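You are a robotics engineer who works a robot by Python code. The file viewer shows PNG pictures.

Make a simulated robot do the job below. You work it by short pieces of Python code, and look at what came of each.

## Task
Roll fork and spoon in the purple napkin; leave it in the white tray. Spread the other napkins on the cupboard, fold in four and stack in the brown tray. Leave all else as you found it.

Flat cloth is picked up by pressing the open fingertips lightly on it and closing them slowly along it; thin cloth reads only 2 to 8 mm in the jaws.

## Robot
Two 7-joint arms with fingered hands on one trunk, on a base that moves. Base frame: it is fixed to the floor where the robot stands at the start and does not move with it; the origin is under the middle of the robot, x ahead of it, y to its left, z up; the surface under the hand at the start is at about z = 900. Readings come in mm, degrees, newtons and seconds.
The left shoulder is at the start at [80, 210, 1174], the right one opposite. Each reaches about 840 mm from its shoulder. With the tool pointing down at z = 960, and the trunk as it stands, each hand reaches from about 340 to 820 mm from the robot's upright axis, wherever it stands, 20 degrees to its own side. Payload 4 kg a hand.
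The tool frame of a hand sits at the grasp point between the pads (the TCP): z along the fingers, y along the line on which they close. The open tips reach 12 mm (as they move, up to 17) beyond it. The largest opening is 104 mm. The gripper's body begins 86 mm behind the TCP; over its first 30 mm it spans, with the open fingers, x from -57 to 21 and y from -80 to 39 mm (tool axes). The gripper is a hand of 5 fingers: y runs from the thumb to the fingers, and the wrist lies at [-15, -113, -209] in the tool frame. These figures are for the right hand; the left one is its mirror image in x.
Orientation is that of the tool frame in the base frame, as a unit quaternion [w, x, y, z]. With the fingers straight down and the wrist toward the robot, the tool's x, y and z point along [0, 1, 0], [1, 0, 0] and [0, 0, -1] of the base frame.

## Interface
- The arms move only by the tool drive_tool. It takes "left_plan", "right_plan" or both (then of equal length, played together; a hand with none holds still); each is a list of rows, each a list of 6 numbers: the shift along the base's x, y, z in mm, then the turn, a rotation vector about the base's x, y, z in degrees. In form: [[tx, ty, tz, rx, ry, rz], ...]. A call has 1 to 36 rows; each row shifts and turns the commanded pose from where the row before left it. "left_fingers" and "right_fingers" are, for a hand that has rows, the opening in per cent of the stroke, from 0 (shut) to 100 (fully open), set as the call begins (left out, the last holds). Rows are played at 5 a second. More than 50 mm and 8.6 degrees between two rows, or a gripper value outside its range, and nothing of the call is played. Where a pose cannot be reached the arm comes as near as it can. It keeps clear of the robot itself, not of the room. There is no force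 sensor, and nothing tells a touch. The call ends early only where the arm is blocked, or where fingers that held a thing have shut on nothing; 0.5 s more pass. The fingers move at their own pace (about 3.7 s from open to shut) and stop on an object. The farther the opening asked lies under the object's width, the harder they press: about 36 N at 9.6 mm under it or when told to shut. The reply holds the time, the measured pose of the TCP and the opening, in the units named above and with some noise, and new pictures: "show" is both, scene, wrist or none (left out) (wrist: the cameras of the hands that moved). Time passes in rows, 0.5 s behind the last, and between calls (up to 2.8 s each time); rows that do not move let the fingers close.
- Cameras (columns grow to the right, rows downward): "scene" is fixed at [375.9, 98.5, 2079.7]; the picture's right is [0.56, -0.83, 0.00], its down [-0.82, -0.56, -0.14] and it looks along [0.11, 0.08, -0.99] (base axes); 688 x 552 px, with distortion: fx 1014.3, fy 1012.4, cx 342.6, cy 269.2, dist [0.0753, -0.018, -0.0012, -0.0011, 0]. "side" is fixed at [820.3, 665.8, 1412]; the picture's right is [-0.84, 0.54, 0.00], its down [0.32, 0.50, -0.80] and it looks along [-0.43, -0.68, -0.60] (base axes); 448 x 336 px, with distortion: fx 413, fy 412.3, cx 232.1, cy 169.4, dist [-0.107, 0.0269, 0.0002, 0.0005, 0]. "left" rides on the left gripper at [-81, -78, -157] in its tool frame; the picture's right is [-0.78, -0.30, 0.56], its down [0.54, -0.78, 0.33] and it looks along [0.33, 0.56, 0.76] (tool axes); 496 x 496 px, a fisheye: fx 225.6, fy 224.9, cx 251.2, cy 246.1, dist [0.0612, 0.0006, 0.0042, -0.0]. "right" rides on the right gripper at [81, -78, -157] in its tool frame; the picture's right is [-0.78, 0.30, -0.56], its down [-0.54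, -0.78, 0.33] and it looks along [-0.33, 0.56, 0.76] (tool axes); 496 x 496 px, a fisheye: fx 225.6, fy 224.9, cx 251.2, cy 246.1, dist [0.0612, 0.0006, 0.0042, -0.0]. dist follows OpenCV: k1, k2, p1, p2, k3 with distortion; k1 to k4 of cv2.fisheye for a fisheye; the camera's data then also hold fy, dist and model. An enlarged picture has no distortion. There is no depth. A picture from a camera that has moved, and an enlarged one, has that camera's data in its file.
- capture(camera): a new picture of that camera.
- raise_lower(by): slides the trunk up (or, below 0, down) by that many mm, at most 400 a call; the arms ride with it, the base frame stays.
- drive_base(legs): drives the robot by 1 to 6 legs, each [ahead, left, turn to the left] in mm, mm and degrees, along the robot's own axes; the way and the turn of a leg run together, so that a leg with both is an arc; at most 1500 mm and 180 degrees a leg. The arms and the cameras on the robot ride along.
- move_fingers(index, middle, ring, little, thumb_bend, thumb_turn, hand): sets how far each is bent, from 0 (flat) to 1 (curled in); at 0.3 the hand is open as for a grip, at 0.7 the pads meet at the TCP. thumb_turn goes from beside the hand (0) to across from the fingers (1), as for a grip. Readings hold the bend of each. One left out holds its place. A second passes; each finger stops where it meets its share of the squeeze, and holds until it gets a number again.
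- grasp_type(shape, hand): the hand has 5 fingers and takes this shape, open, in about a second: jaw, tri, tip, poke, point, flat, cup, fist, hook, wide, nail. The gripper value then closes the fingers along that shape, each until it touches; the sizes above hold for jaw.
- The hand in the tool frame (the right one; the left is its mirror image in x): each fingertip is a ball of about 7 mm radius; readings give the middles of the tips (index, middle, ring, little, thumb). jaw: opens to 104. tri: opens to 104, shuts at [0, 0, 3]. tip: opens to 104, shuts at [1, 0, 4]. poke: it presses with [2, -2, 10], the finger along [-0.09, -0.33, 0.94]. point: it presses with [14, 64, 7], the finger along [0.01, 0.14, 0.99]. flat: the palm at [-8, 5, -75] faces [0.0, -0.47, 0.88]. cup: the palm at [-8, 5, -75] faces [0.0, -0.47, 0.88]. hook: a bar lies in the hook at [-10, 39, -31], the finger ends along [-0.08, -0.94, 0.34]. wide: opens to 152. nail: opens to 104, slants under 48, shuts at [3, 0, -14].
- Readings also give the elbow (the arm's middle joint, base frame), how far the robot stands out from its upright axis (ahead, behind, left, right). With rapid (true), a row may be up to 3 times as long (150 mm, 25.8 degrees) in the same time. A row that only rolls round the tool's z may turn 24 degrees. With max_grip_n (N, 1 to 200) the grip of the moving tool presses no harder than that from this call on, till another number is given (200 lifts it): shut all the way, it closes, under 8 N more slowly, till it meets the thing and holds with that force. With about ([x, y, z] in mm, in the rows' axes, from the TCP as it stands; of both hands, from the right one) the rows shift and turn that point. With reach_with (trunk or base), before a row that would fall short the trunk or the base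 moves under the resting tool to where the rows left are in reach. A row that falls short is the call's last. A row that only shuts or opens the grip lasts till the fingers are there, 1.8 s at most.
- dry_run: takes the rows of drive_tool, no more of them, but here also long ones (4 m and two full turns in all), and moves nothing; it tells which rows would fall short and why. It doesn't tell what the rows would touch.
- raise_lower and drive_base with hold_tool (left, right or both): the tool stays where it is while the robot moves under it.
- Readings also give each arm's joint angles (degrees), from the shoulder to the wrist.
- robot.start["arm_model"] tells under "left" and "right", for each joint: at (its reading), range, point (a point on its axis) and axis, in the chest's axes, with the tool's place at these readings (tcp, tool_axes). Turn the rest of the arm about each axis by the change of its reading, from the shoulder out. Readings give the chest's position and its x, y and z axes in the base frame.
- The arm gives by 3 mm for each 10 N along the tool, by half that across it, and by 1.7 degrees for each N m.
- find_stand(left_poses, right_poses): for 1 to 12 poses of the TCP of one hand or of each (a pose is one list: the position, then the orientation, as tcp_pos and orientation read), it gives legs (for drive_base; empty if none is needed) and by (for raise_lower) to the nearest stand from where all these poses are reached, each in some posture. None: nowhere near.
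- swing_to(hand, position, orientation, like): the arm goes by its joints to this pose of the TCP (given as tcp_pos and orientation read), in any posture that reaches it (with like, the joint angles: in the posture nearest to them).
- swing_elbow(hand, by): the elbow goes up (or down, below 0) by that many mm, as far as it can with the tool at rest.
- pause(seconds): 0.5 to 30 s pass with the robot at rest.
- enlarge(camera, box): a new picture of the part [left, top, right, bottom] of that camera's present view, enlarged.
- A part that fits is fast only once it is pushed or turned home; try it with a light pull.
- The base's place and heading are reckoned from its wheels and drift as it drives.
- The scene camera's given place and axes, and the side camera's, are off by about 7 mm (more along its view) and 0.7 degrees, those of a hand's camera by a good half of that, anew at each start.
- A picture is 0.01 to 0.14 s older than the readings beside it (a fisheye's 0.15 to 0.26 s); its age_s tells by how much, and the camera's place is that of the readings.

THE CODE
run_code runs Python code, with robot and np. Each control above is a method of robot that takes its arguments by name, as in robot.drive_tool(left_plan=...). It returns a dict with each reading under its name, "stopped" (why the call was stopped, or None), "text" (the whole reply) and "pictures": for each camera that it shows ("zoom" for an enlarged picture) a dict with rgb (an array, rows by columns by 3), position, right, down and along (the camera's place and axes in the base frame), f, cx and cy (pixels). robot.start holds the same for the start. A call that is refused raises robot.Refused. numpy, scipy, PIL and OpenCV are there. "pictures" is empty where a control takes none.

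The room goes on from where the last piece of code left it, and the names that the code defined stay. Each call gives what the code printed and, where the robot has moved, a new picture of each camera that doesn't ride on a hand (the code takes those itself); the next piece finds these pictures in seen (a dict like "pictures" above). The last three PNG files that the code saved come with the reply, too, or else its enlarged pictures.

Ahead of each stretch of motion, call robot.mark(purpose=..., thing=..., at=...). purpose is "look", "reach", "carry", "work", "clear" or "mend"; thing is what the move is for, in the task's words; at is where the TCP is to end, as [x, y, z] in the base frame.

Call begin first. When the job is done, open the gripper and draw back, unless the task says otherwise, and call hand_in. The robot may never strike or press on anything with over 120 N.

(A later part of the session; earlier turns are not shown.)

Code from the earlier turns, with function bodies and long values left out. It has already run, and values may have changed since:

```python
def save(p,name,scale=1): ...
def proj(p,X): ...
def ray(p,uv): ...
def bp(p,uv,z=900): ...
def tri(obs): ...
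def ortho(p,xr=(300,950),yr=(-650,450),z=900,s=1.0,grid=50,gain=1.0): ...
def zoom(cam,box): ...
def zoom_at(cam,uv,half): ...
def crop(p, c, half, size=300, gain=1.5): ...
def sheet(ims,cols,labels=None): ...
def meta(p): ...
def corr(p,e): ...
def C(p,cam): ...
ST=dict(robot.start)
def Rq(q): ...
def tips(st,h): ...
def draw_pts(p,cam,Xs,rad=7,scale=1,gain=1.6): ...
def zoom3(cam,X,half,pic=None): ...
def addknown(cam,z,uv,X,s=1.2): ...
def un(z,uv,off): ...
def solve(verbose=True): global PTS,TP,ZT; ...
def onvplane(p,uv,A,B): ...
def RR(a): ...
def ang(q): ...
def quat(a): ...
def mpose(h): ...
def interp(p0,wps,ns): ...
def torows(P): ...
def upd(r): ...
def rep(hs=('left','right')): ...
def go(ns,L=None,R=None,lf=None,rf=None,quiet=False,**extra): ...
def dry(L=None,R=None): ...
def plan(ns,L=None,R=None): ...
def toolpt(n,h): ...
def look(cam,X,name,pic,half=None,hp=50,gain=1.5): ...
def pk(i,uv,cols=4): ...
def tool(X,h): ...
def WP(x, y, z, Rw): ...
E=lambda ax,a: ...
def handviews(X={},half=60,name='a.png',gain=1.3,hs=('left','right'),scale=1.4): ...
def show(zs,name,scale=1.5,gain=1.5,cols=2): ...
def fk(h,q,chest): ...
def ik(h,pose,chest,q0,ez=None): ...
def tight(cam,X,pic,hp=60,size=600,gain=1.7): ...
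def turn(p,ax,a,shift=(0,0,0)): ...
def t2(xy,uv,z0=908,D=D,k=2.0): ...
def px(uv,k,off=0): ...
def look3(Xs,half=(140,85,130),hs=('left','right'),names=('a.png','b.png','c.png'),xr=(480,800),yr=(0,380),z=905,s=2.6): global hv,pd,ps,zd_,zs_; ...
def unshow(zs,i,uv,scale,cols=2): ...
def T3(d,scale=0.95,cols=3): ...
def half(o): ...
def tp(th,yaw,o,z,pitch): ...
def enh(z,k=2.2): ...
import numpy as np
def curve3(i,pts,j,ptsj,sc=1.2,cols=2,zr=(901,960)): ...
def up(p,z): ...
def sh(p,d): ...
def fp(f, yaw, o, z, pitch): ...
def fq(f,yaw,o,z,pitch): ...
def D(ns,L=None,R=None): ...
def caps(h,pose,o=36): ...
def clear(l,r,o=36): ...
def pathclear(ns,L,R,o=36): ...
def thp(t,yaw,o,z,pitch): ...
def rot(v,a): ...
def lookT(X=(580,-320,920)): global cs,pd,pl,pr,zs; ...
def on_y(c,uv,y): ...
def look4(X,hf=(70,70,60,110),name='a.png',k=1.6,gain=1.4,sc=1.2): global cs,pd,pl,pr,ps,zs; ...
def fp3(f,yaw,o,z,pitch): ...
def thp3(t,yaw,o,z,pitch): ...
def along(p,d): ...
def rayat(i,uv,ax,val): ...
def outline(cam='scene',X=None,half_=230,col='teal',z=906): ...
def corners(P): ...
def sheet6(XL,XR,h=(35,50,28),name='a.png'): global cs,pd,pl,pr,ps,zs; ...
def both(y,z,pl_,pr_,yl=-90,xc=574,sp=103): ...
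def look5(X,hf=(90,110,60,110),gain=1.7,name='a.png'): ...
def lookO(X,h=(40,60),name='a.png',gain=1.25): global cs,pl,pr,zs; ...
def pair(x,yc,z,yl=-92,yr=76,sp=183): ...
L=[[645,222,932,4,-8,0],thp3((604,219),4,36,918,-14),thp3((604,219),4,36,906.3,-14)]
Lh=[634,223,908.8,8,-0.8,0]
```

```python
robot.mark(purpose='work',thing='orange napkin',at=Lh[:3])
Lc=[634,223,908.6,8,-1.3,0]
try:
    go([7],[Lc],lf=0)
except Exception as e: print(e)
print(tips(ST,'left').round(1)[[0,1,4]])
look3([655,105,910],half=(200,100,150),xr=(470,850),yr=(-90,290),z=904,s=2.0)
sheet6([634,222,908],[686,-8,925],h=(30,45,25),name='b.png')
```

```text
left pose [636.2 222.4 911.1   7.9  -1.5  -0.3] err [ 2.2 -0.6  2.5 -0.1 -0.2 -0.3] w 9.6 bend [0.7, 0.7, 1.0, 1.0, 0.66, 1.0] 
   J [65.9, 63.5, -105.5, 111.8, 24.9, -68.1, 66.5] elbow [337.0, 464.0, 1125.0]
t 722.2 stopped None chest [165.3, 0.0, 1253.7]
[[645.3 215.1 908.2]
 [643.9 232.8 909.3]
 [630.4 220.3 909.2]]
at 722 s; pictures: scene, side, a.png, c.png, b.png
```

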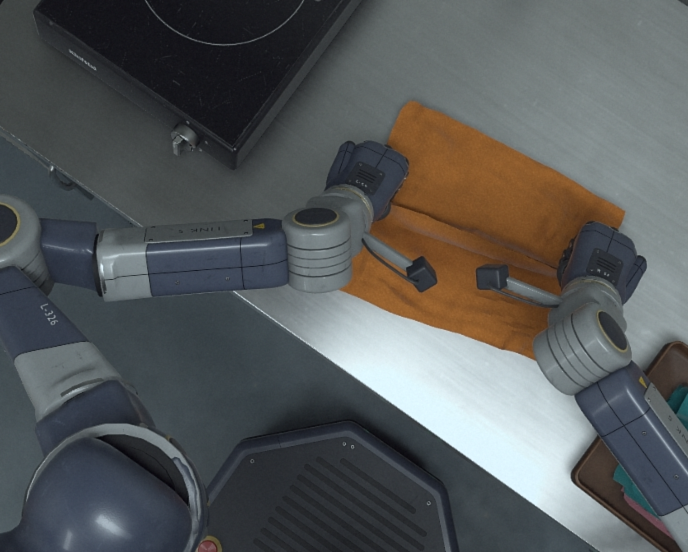

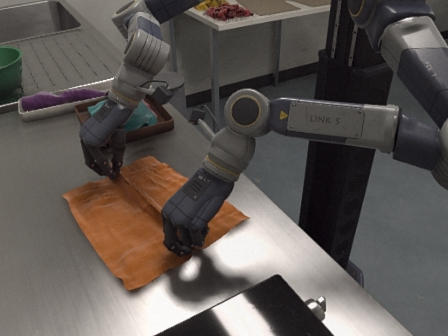

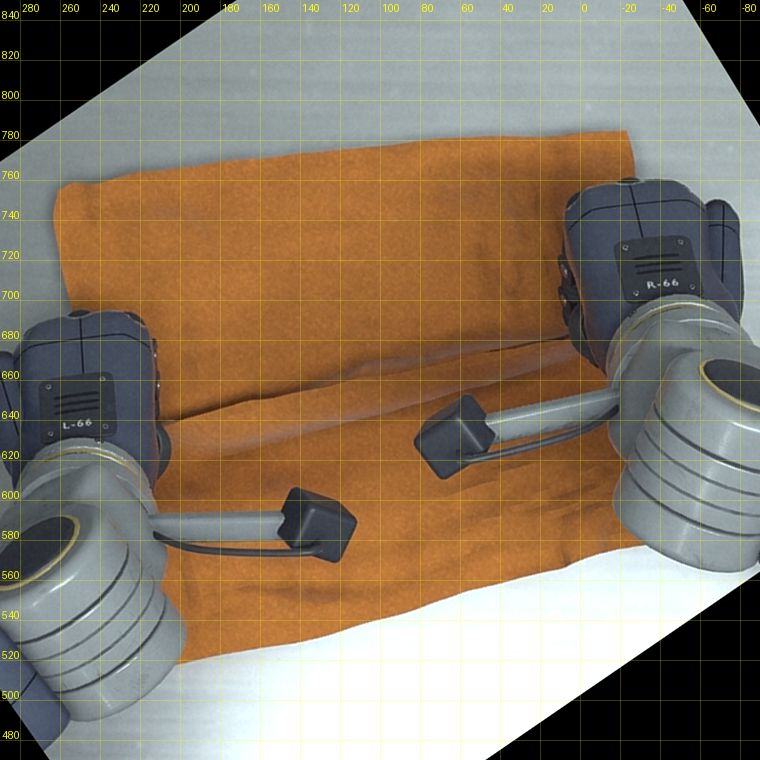

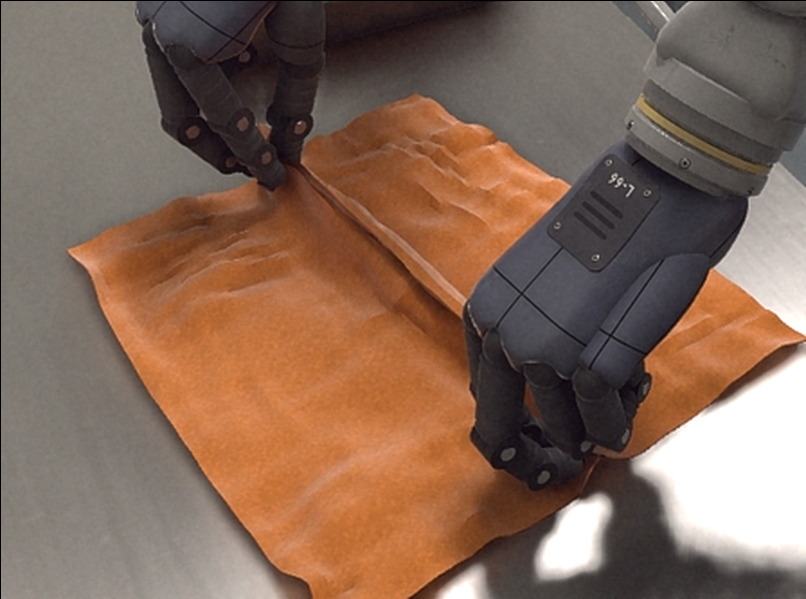

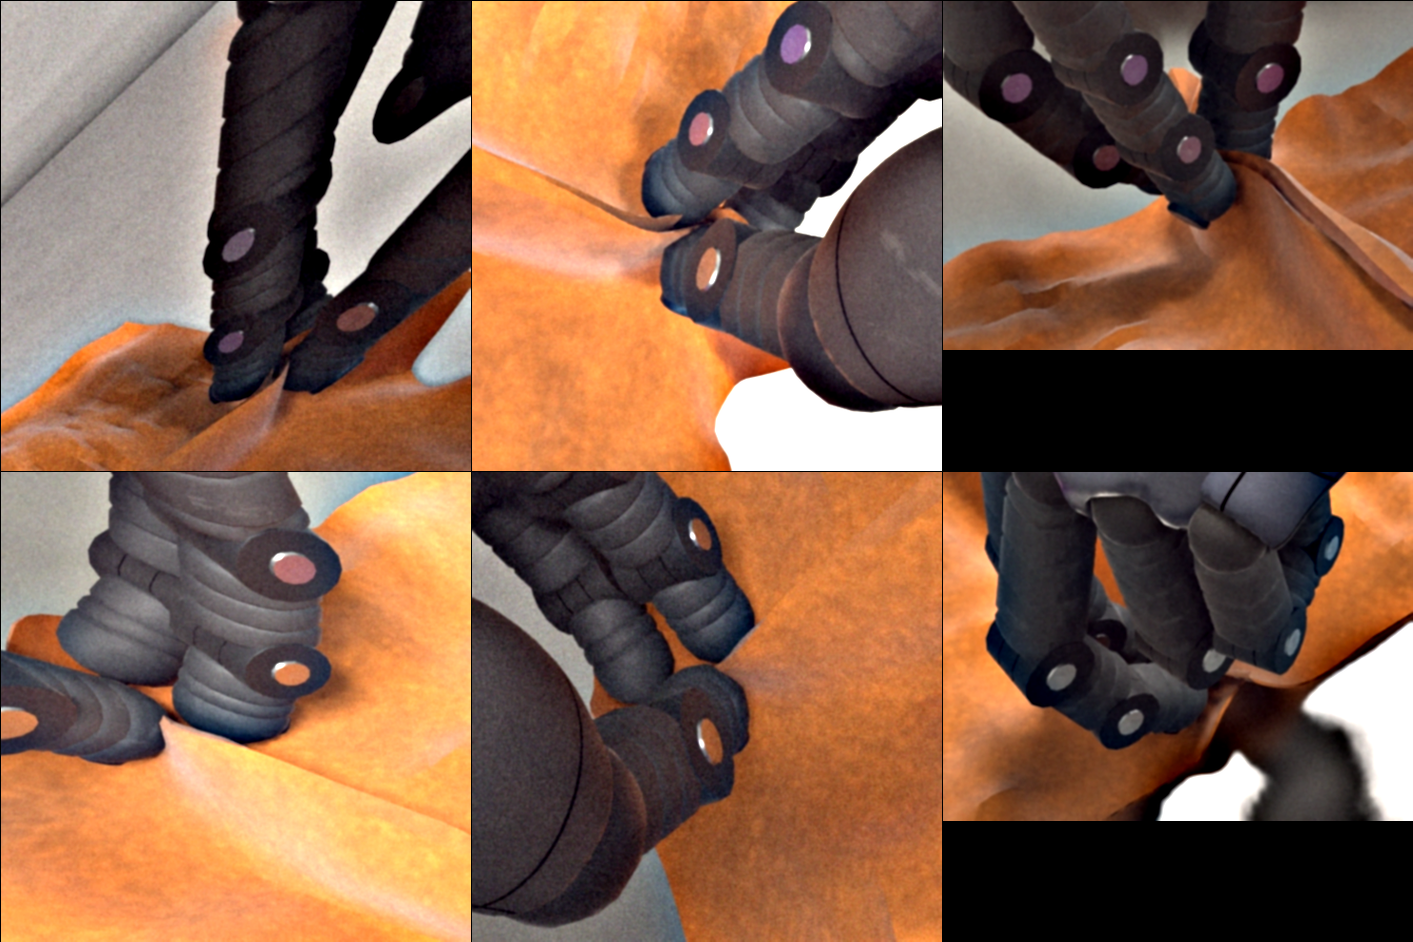

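```python
ns=[3,7]
L=[[638,221,945,9,0,0],[640,221,1062,2,0,0]]; R=[[680,-7,950,8,0,0],[640,-10,1062,2,0,0]]
print(pathclear(ns,L,R,0)); D(ns,L,R)
robot.mark(purpose='work',thing='orange napkin',at=L[-1][:3])
go(ns,L,R)
look4([640,105,980],(150,150,110,190),sc=1.2,gain=1.2)
```

```text
(np.float64(13.5), 5)
['every row is in reach']
left pose [ 641.1  221.1 1061.5    2.1   -0.2    0.1] err [ 1.1  0.1 -0.5  0.1 -0.2  0.1] w 3.7 bend [0.7, 0.71, 1.0, 1.0, 0.72, 1.0] 
   J [61.6, 80.9, -80.0, 116.6, 55.5, -81.3, 54.8] elbow [367.0, 478.0, 1203.0]
right pose [ 640.3   -9.7 1061.4    1.9   -0.1   -0.2] err [ 0.3  0.3 -0.6 -0.1 -0.1 -0.2] w 0.0 bend [0.7, 0.7, 1.0, 1.0, 0.7, 1.0] 
   J [16.5, 74.7, -73.8, 104.6, 41.0, -100.4, 71.8] elbow [513.0, -312.0, 1170.0]
t 724.6 stopped None chest [166.1, 0.5, 1254.1]
at 725 s; pictures: scene, side, a.png
```

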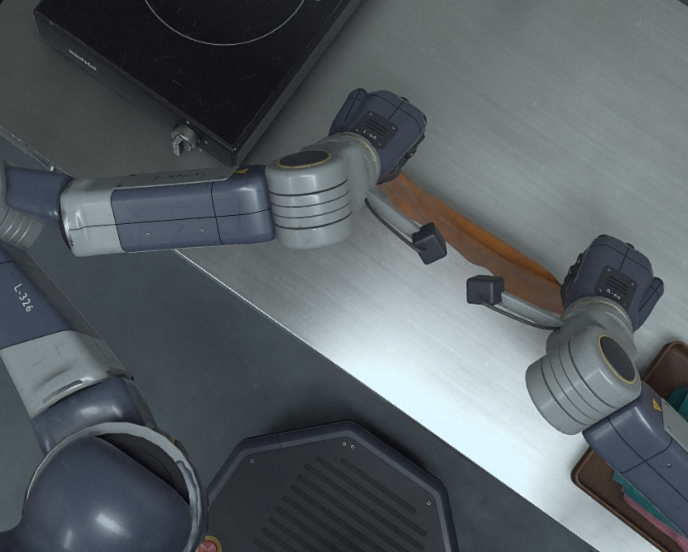

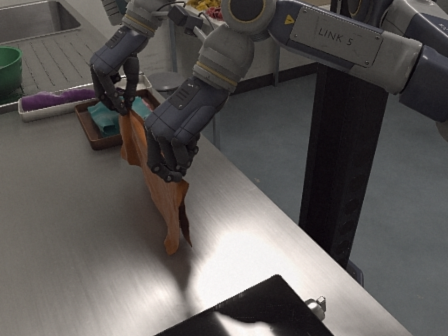

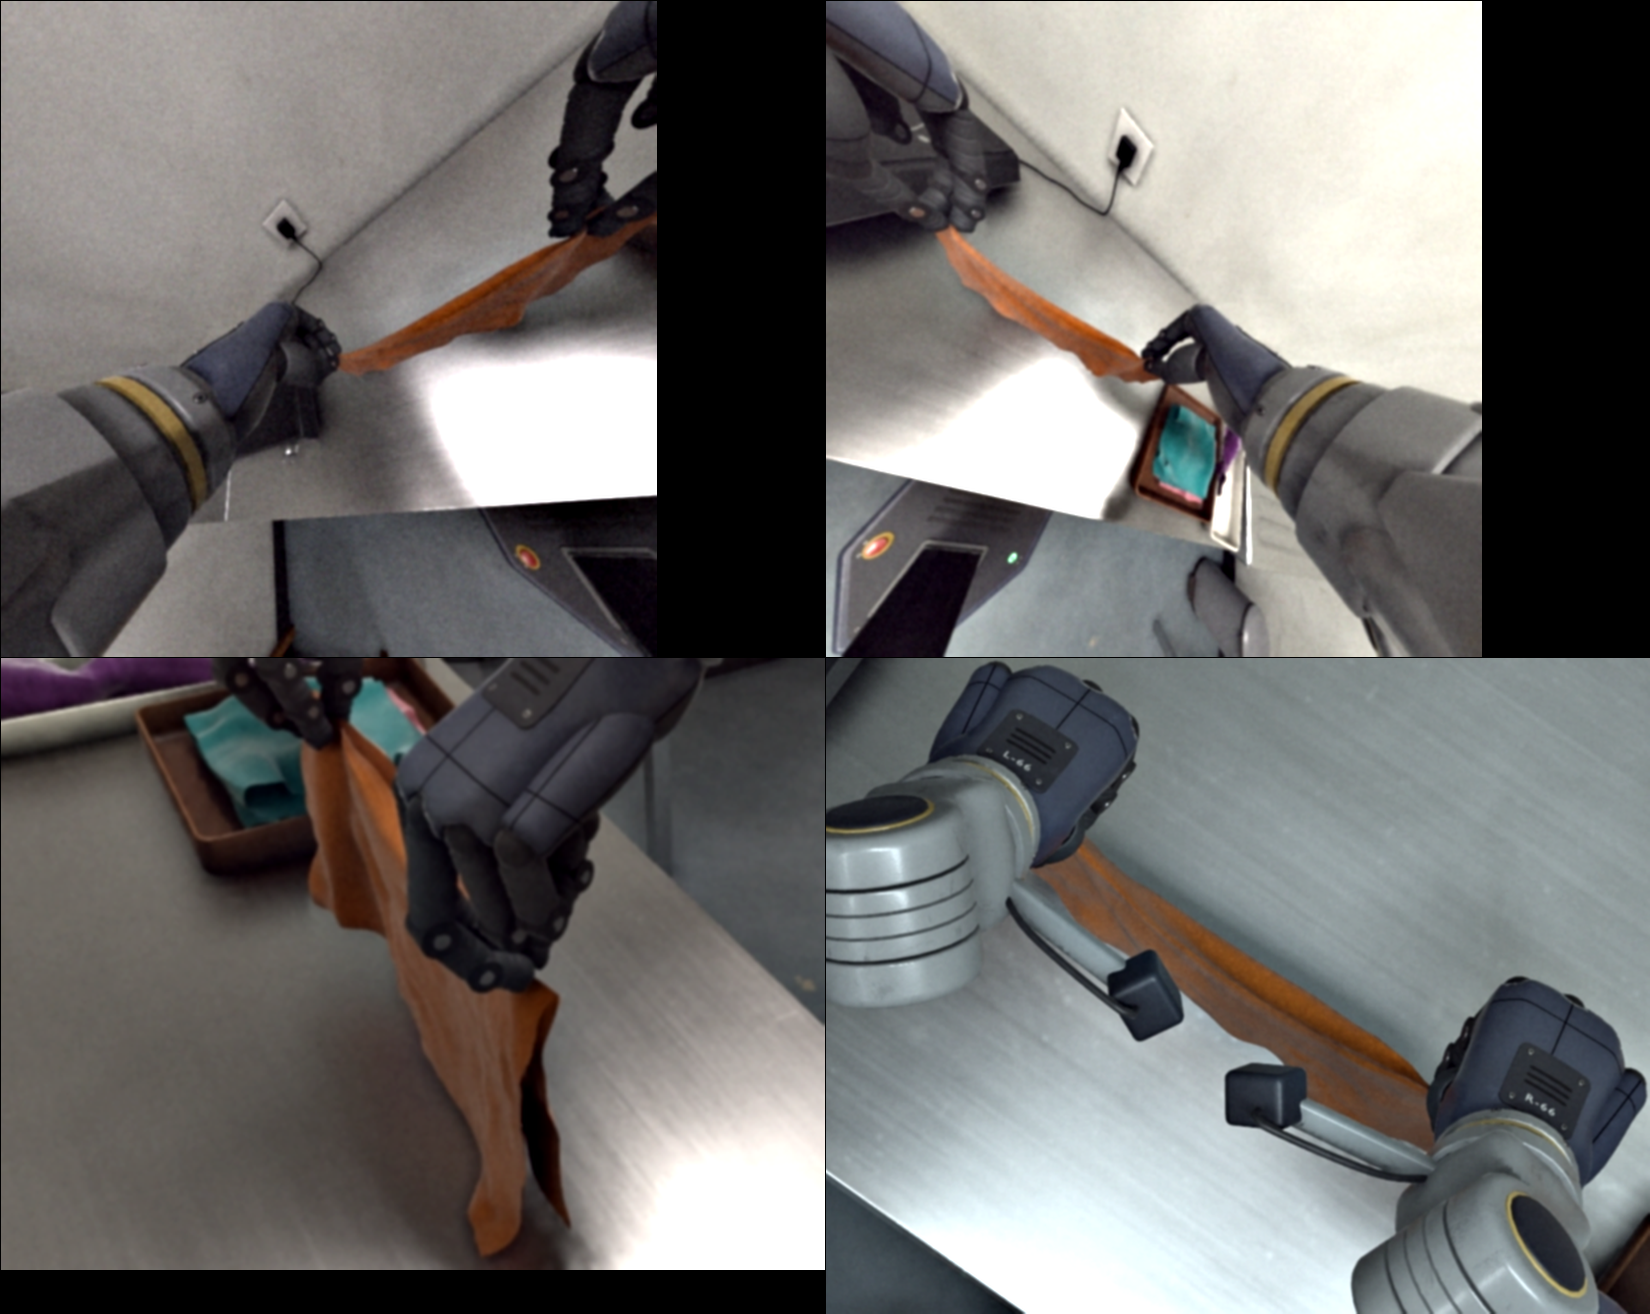

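```python
pd=robot.capture(camera='side')['pictures']['side']; pl=robot.capture(camera='left')['pictures']['left']; pr=robot.capture(camera='right')['pictures']['right']
XL=[640,232,935]; XR=[640,-22,935]
zs=[zoom3('left',XR,30,pl),zoom3('right',XR,40,pr),zoom3('side',XR,25,pd),zoom3('right',XL,30,pr),zoom3('left',XL,40,pl),zoom3('side',XL,32,pd)]
cs=[C(z,c) for z,c in zip(zs,('left','right','side','right','left','side'))]
show([enh(z,2.0) for z in zs],'a.png',1.1,1.5,3)
for p in (20,30):
  for yl,yr in ((0,0),(-25,10)):
    print(p,yl,yr); D([3,2,2],[[470,221,1062,yl,p,0],[428,221,1055,yl,p,0],[428,221,1018,yl,p,0]],[[470,-10,1062,yr,p,0],[428,-10,1055,yr,p,0],[428,-10,1018,yr,p,0]])
```

```text
20 0 0
['every row is in reach']
20 -25 10
['every row is in reach']
30 0 0
['every row is in reach']
30 -25 10
['every row is in reach']
at 725 s; pictures: scene, side, a.png
```

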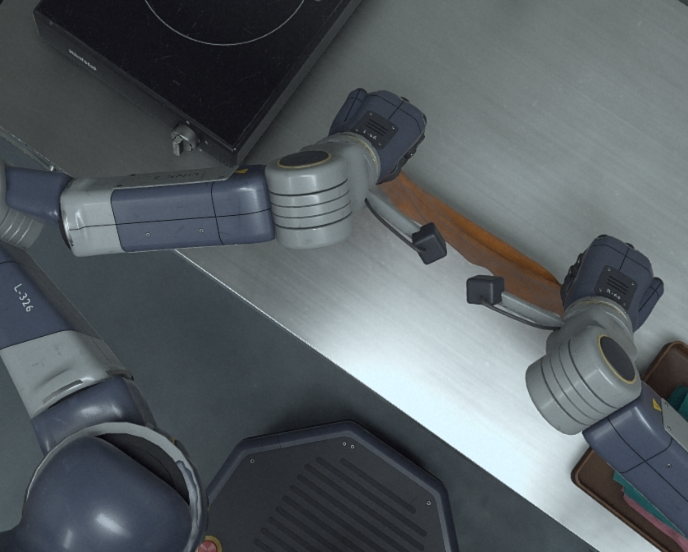

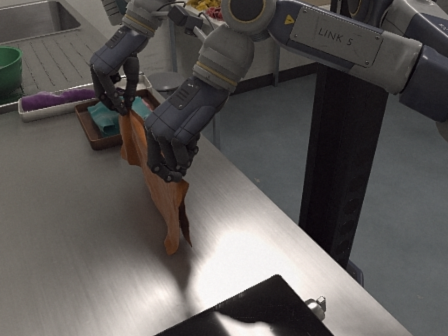

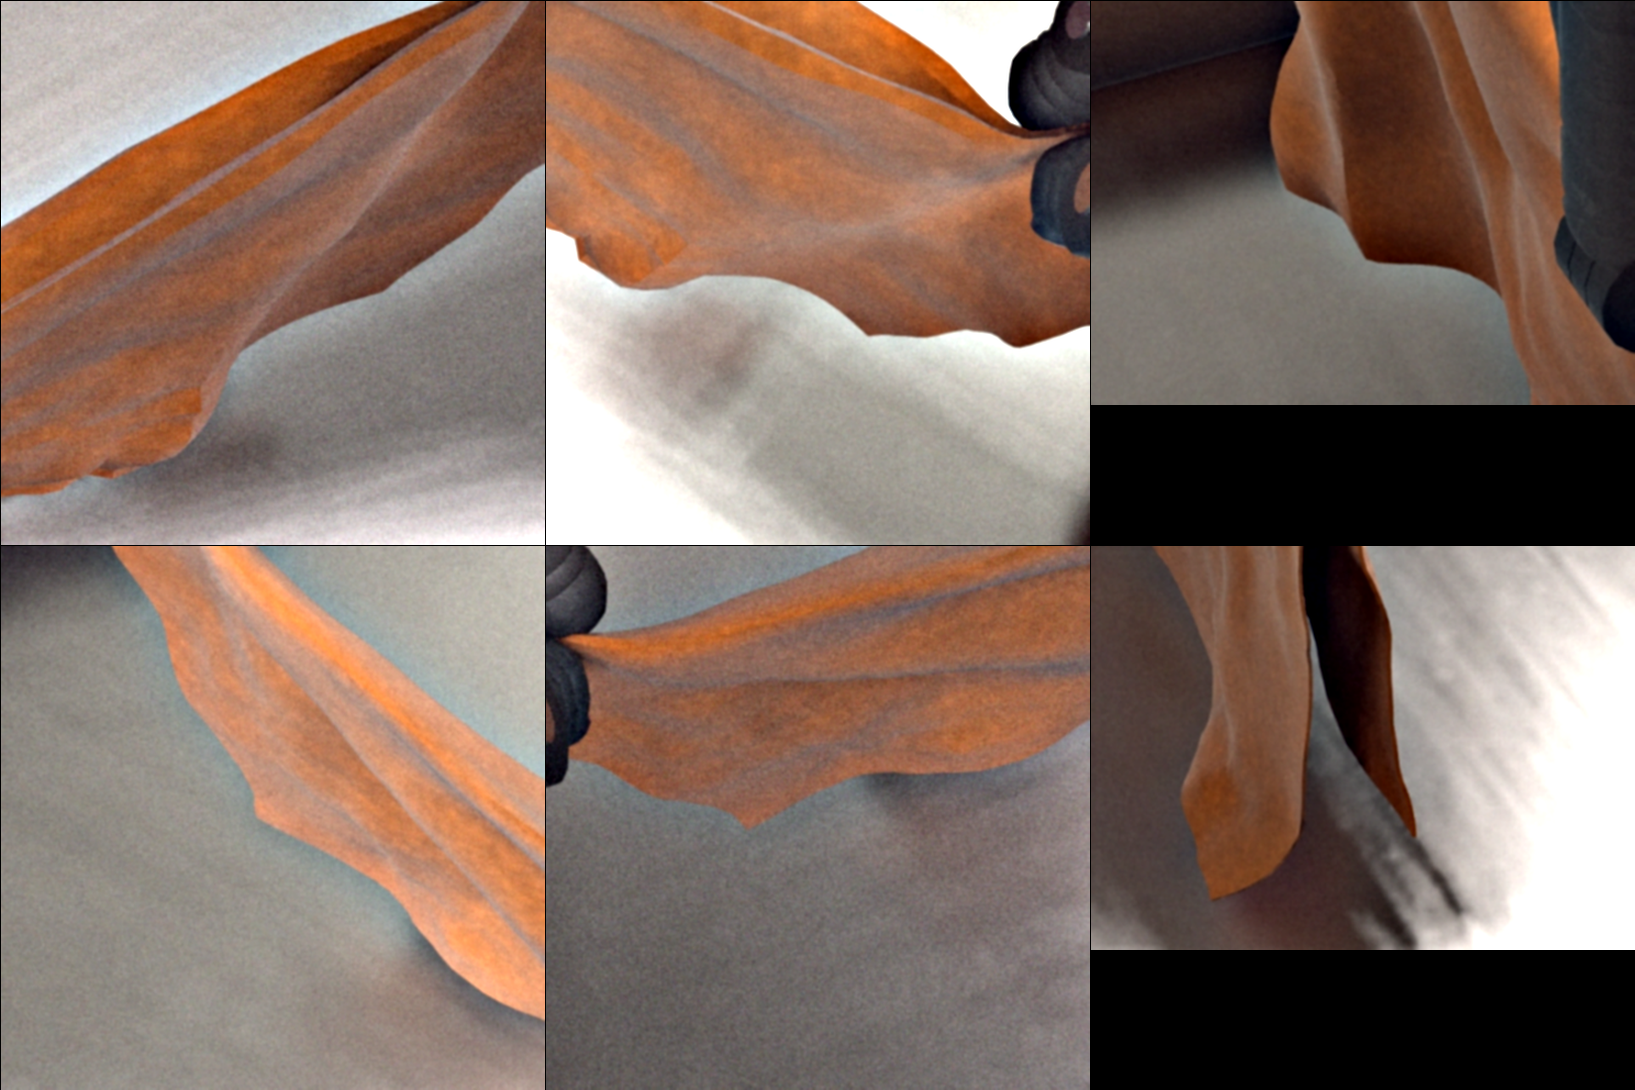

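```python
def pr2(x,z,p,yl=0,yr=0,yc=103,sp=230): return [x,yc+sp/2,z,yl,p,0],[x,yc-sp/2,z,yr,p,0]
W=[pr2(480,1064,18),pr2(418,1056,24),pr2(416,1004,24)]
W2=[pr2(495,1003,20),pr2(570,982,15),pr2(635,940,12),pr2(660,921,12)]
ns=[7,4,3]; ns2=[5,4,4,2]
print(pathclear(ns+ns2,[w[0] for w in W+W2],[w[1] for w in W+W2],0))
D(ns+ns2,[w[0] for w in W+W2],[w[1] for w in W+W2])
ch=np.array(ST['chest position']) if 'chest position' in ST else None
print([k_ for k_ in ST.keys()][:40])
```

```text
(np.float64(14.0), 7)
['every row is in reach']
['stopped', 'text', 'clock', 'left_tcp_pos', 'left_orientation', 'left_gripper_width', 'left_shape', 'left_bend', 'left_fingertips', 'left_joint angles', 'left_elbow', 'right_tcp_pos', 'right_orientation', 'right_gripper_width', 'right_shape', 'right_bend', 'right_fingertips', 'right_joint angles', 'right_elbow', 'trunk travel left (down, up)', 'robot x, y, heading', 'stands out', 'chest position', 'chest axes', 'pictures', 'arm_model', "left joints allow a turn about the tool's z of", "right joints allow a turn about the tool's z of", 'stopped in row 9 (left hand)', 'stopped in row 8 (left hand)', 'stopped in row 7 (right hand)']
at 725 s; pictures: scene, side
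```

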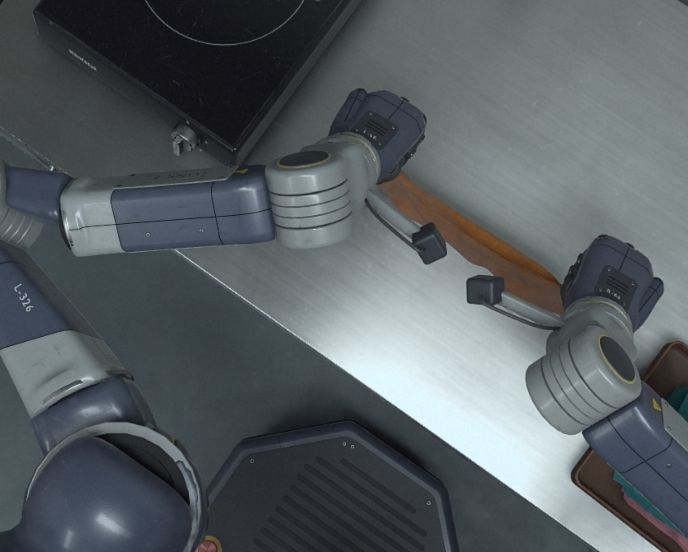

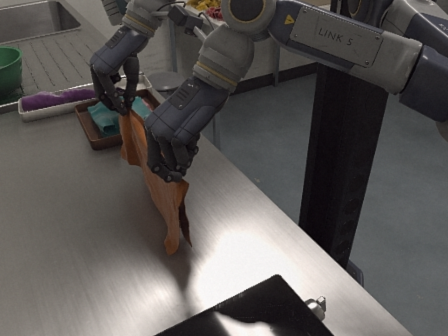

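```python
robot.mark(purpose='work',thing='orange napkin',at=W2[-1][0][:3])
go(ns+ns2[:2],[w[0] for w in W+W2[:2]],[w[1] for w in W+W2[:2]])
look4([520,103,930],(150,150,110,190),sc=1.2,gain=1.2)
```

```text
left pose [570.7 217.6 981.5  -0.2  14.8  -0. ] err [ 0.7 -0.4 -0.5 -0.2 -0.2 -0. ] w 3.7 bend [0.7, 0.71, 1.0, 1.0, 0.72, 1.0] 
   J [65.3, 76.1, -91.5, 118.6, 59.3, -81.8, 53.3] elbow [348.0, 482.0, 1182.0]
right pose [569.9 -11.6 981.5   0.2  14.7   0.1] err [-0.1  0.4 -0.5  0.2 -0.3  0.1] w 0.0 bend [0.7, 0.7, 1.0, 1.0, 0.7, 1.0] 
   J [18.7, 88.6, -97.7, 106.6, 63.8, -82.6, 90.8] elbow [520.0, -327.0, 1249.0]
t 730.4 stopped None chest [166.0, 0.4, 1253.3]
at 730 s; pictures: scene, side, a.png
```

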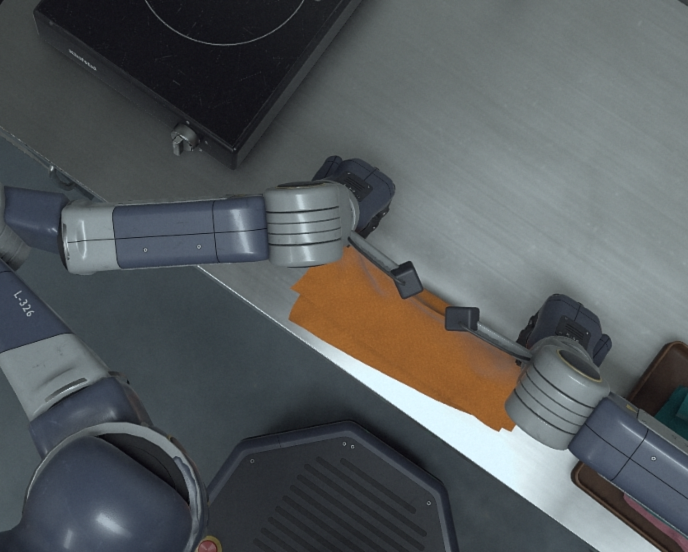

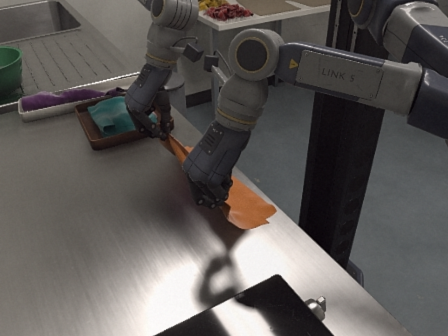

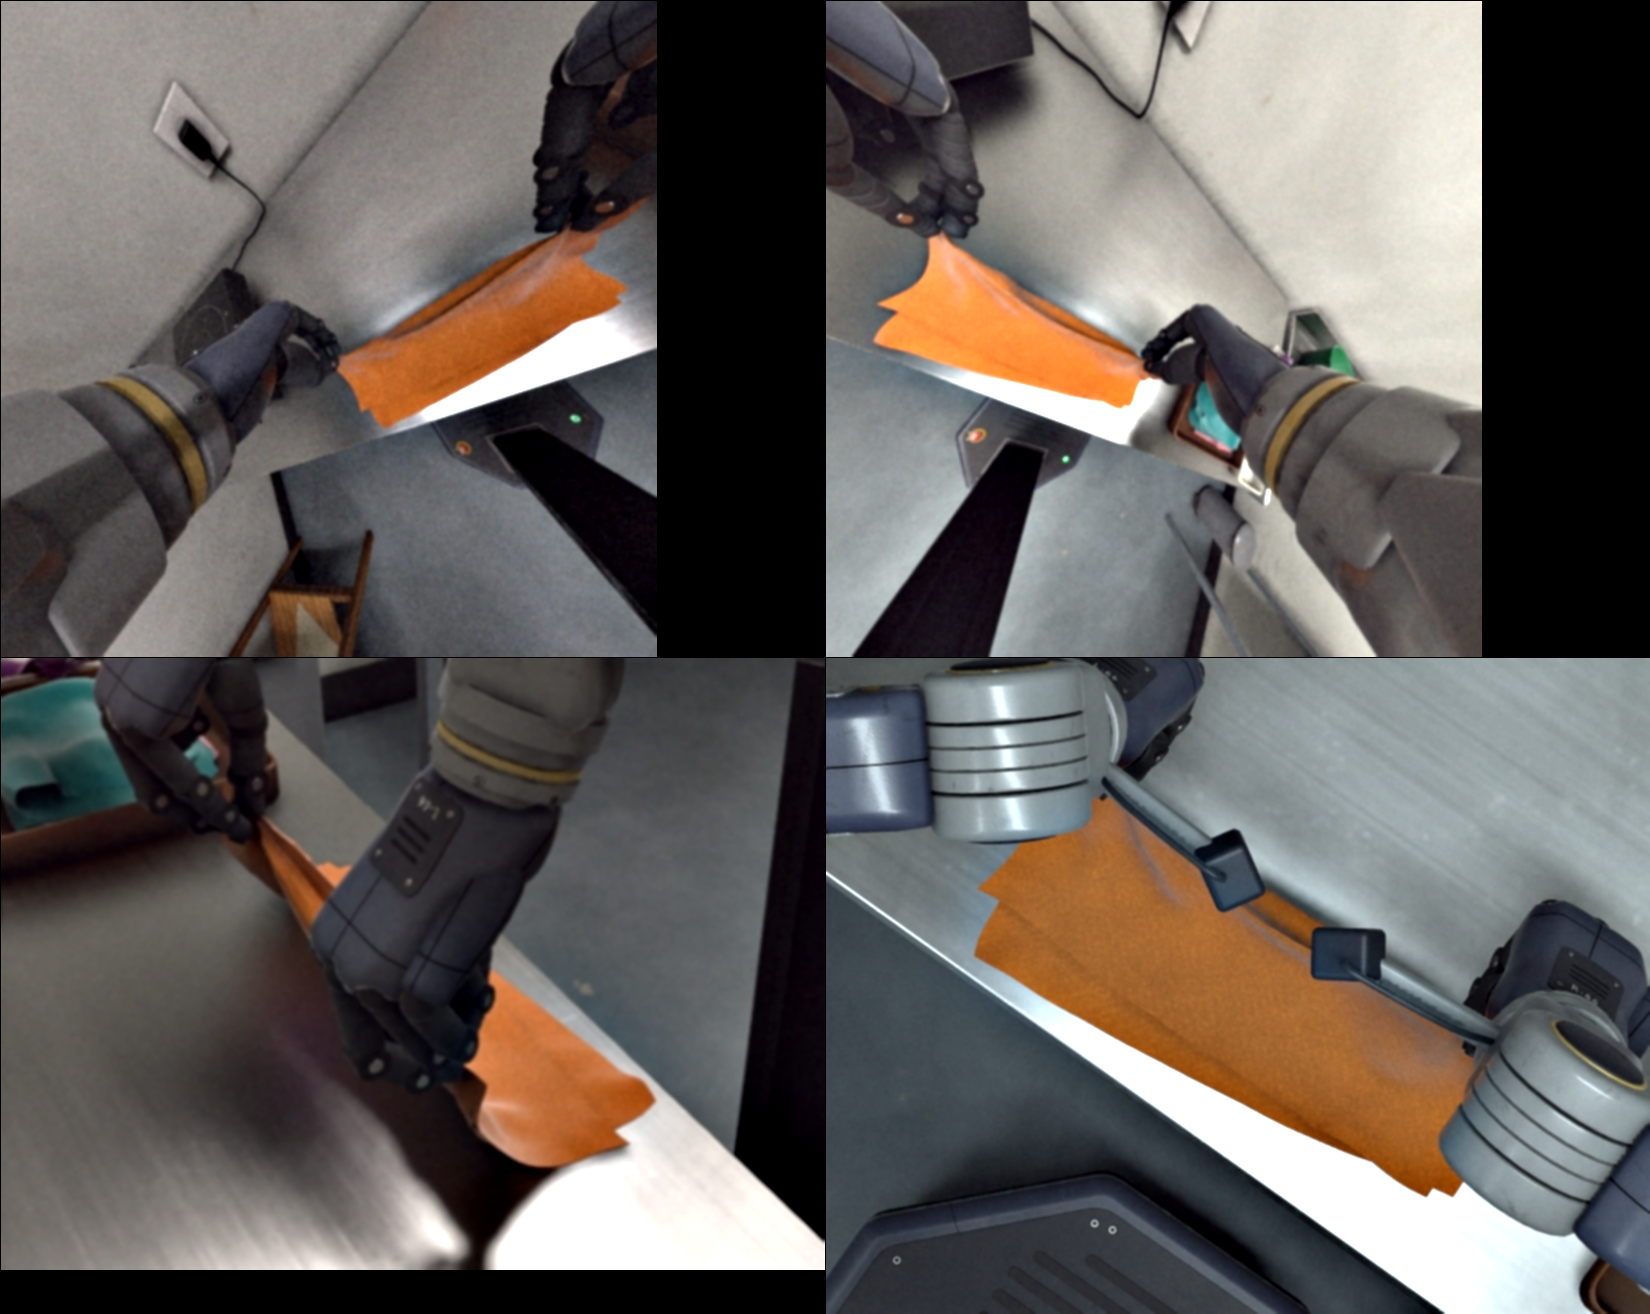

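```python
ns=[4,3]
L=[[645,218,940,0,12,0],[676,218,919,0,12,0]]; R=[[630,-12,942,0,12,0],[655,-12,921,0,12,0]]
D(ns,L,R)
go(ns,L,R)
look3([600,103,910],half=(190,100,150),xr=(460,760),yr=(-90,290),z=905,s=2.2)
sheet6([676,218,912],[657,-12,915],h=(35,55,28),name='b.png')
```

```text
['every row is in reach']
left pose [676.8 217.3 918.7  -0.2  11.8  -0. ] err [ 0.8 -0.7 -0.3 -0.2 -0.2 -0. ] w 3.7 bend [0.7, 0.71, 1.0, 1.0, 0.72, 1.0] 
   J [53.4, 70.6, -94.2, 94.6, 52.3, -69.2, 46.0] elbow [397.0, 448.0, 1154.0]
right pose [655.1 -12.1 920.6   0.1  11.7   0.2] err [ 0.1 -0.1 -0.4  0.1 -0.3  0.2] w 0.0 bend [0.7, 0.7, 1.0, 1.0, 0.7, 1.0] 
   J [16.6, 82.4, -103.7, 89.0, 56.6, -70.6, 81.5] elbow [522.0, -315.0, 1218.0]
t 732.3 stopped None chest [166.3, 0.2, 1252.8]
at 732 s; pictures: scene, side, a.png, c.png, b.png
```

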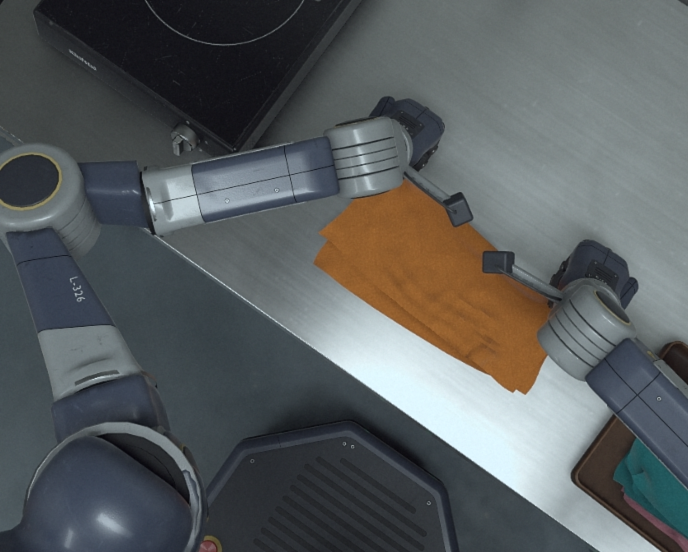

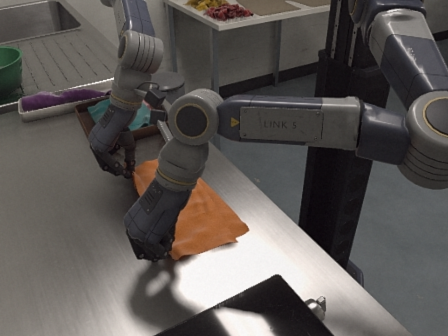

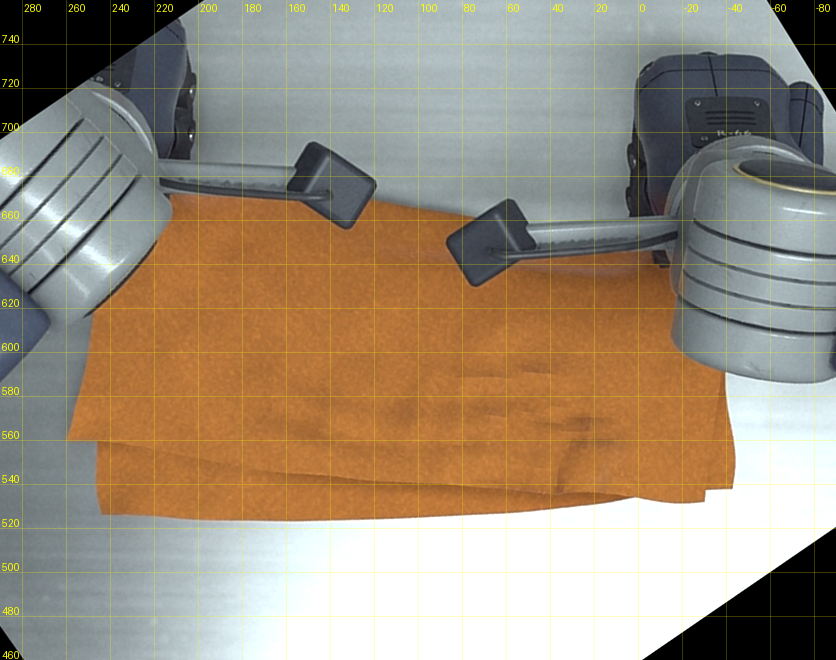

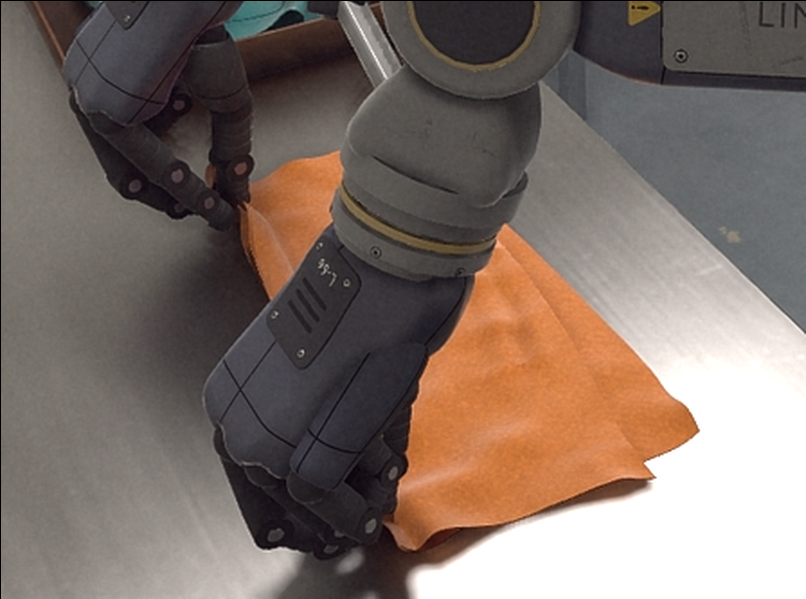

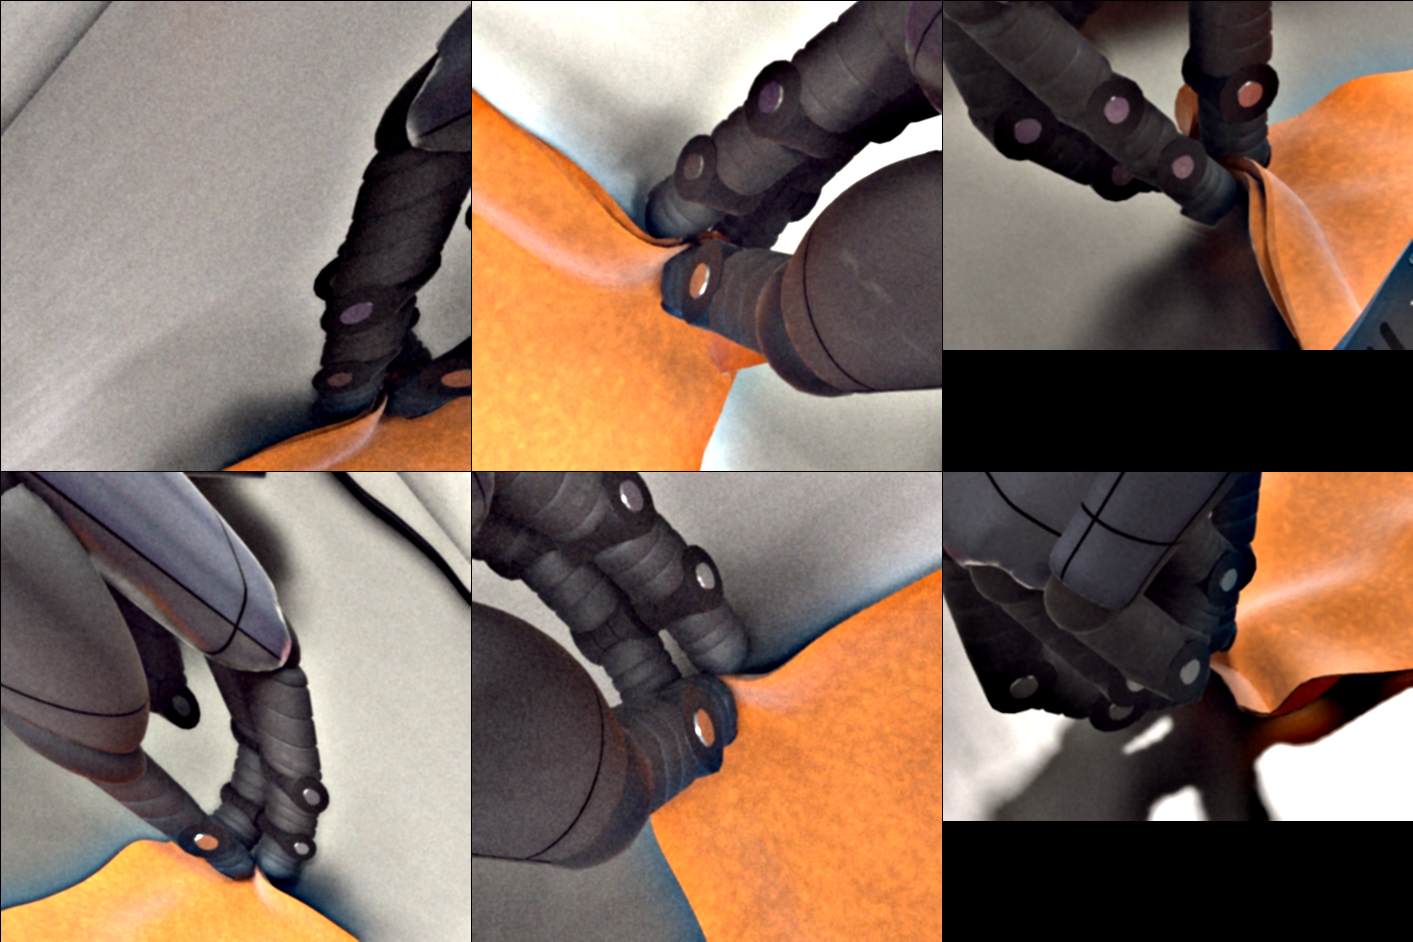

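```python
ns=[5,3]
L=[[694,218,922,0,5,0],[690,222,955,0,0,0]]; R=[[678,-12,922,0,5,0],[680,-14,958,2,0,0]]
robot.mark(purpose='clear',thing='orange napkin',at=L[-1][:3])
go(ns,L,R,lf=28,rf=28)
look3([610,103,910],half=(190,100,150),xr=(460,760),yr=(-90,290),z=904,s=2.4)
sheet6([600,245,905],[660,-15,910],h=(35,70,35),name='b.png')
```

```text
left pose [691.4 222.2 954.8  -0.2  -0.3   0. ] err [ 1.4  0.2 -0.2 -0.2 -0.3  0. ] w 28.9 bend [0.59, 0.59, 0.95, 0.96, 0.59, 1.0] 
   J [58.7, 70.6, -93.8, 102.8, 42.0, -65.0, 50.9] elbow [374.0, 461.0, 1154.0]
right pose [680.3 -13.8 957.5   1.9  -0.2  -0. ] err [ 0.3  0.2 -0.5 -0.1 -0.2 -0. ] w 29.6 bend [0.59, 0.58, 0.95, 0.96, 0.59, 1.0] 
   J [18.0, 86.3, -104.5, 94.8, 46.3, -70.2, 87.4] elbow [521.0, -323.0, 1239.0]
t 734.3 stopped None chest [166.3, 0.2, 1252.8]
at 734 s; pictures: scene, side, a.png, c.png, b.png
```

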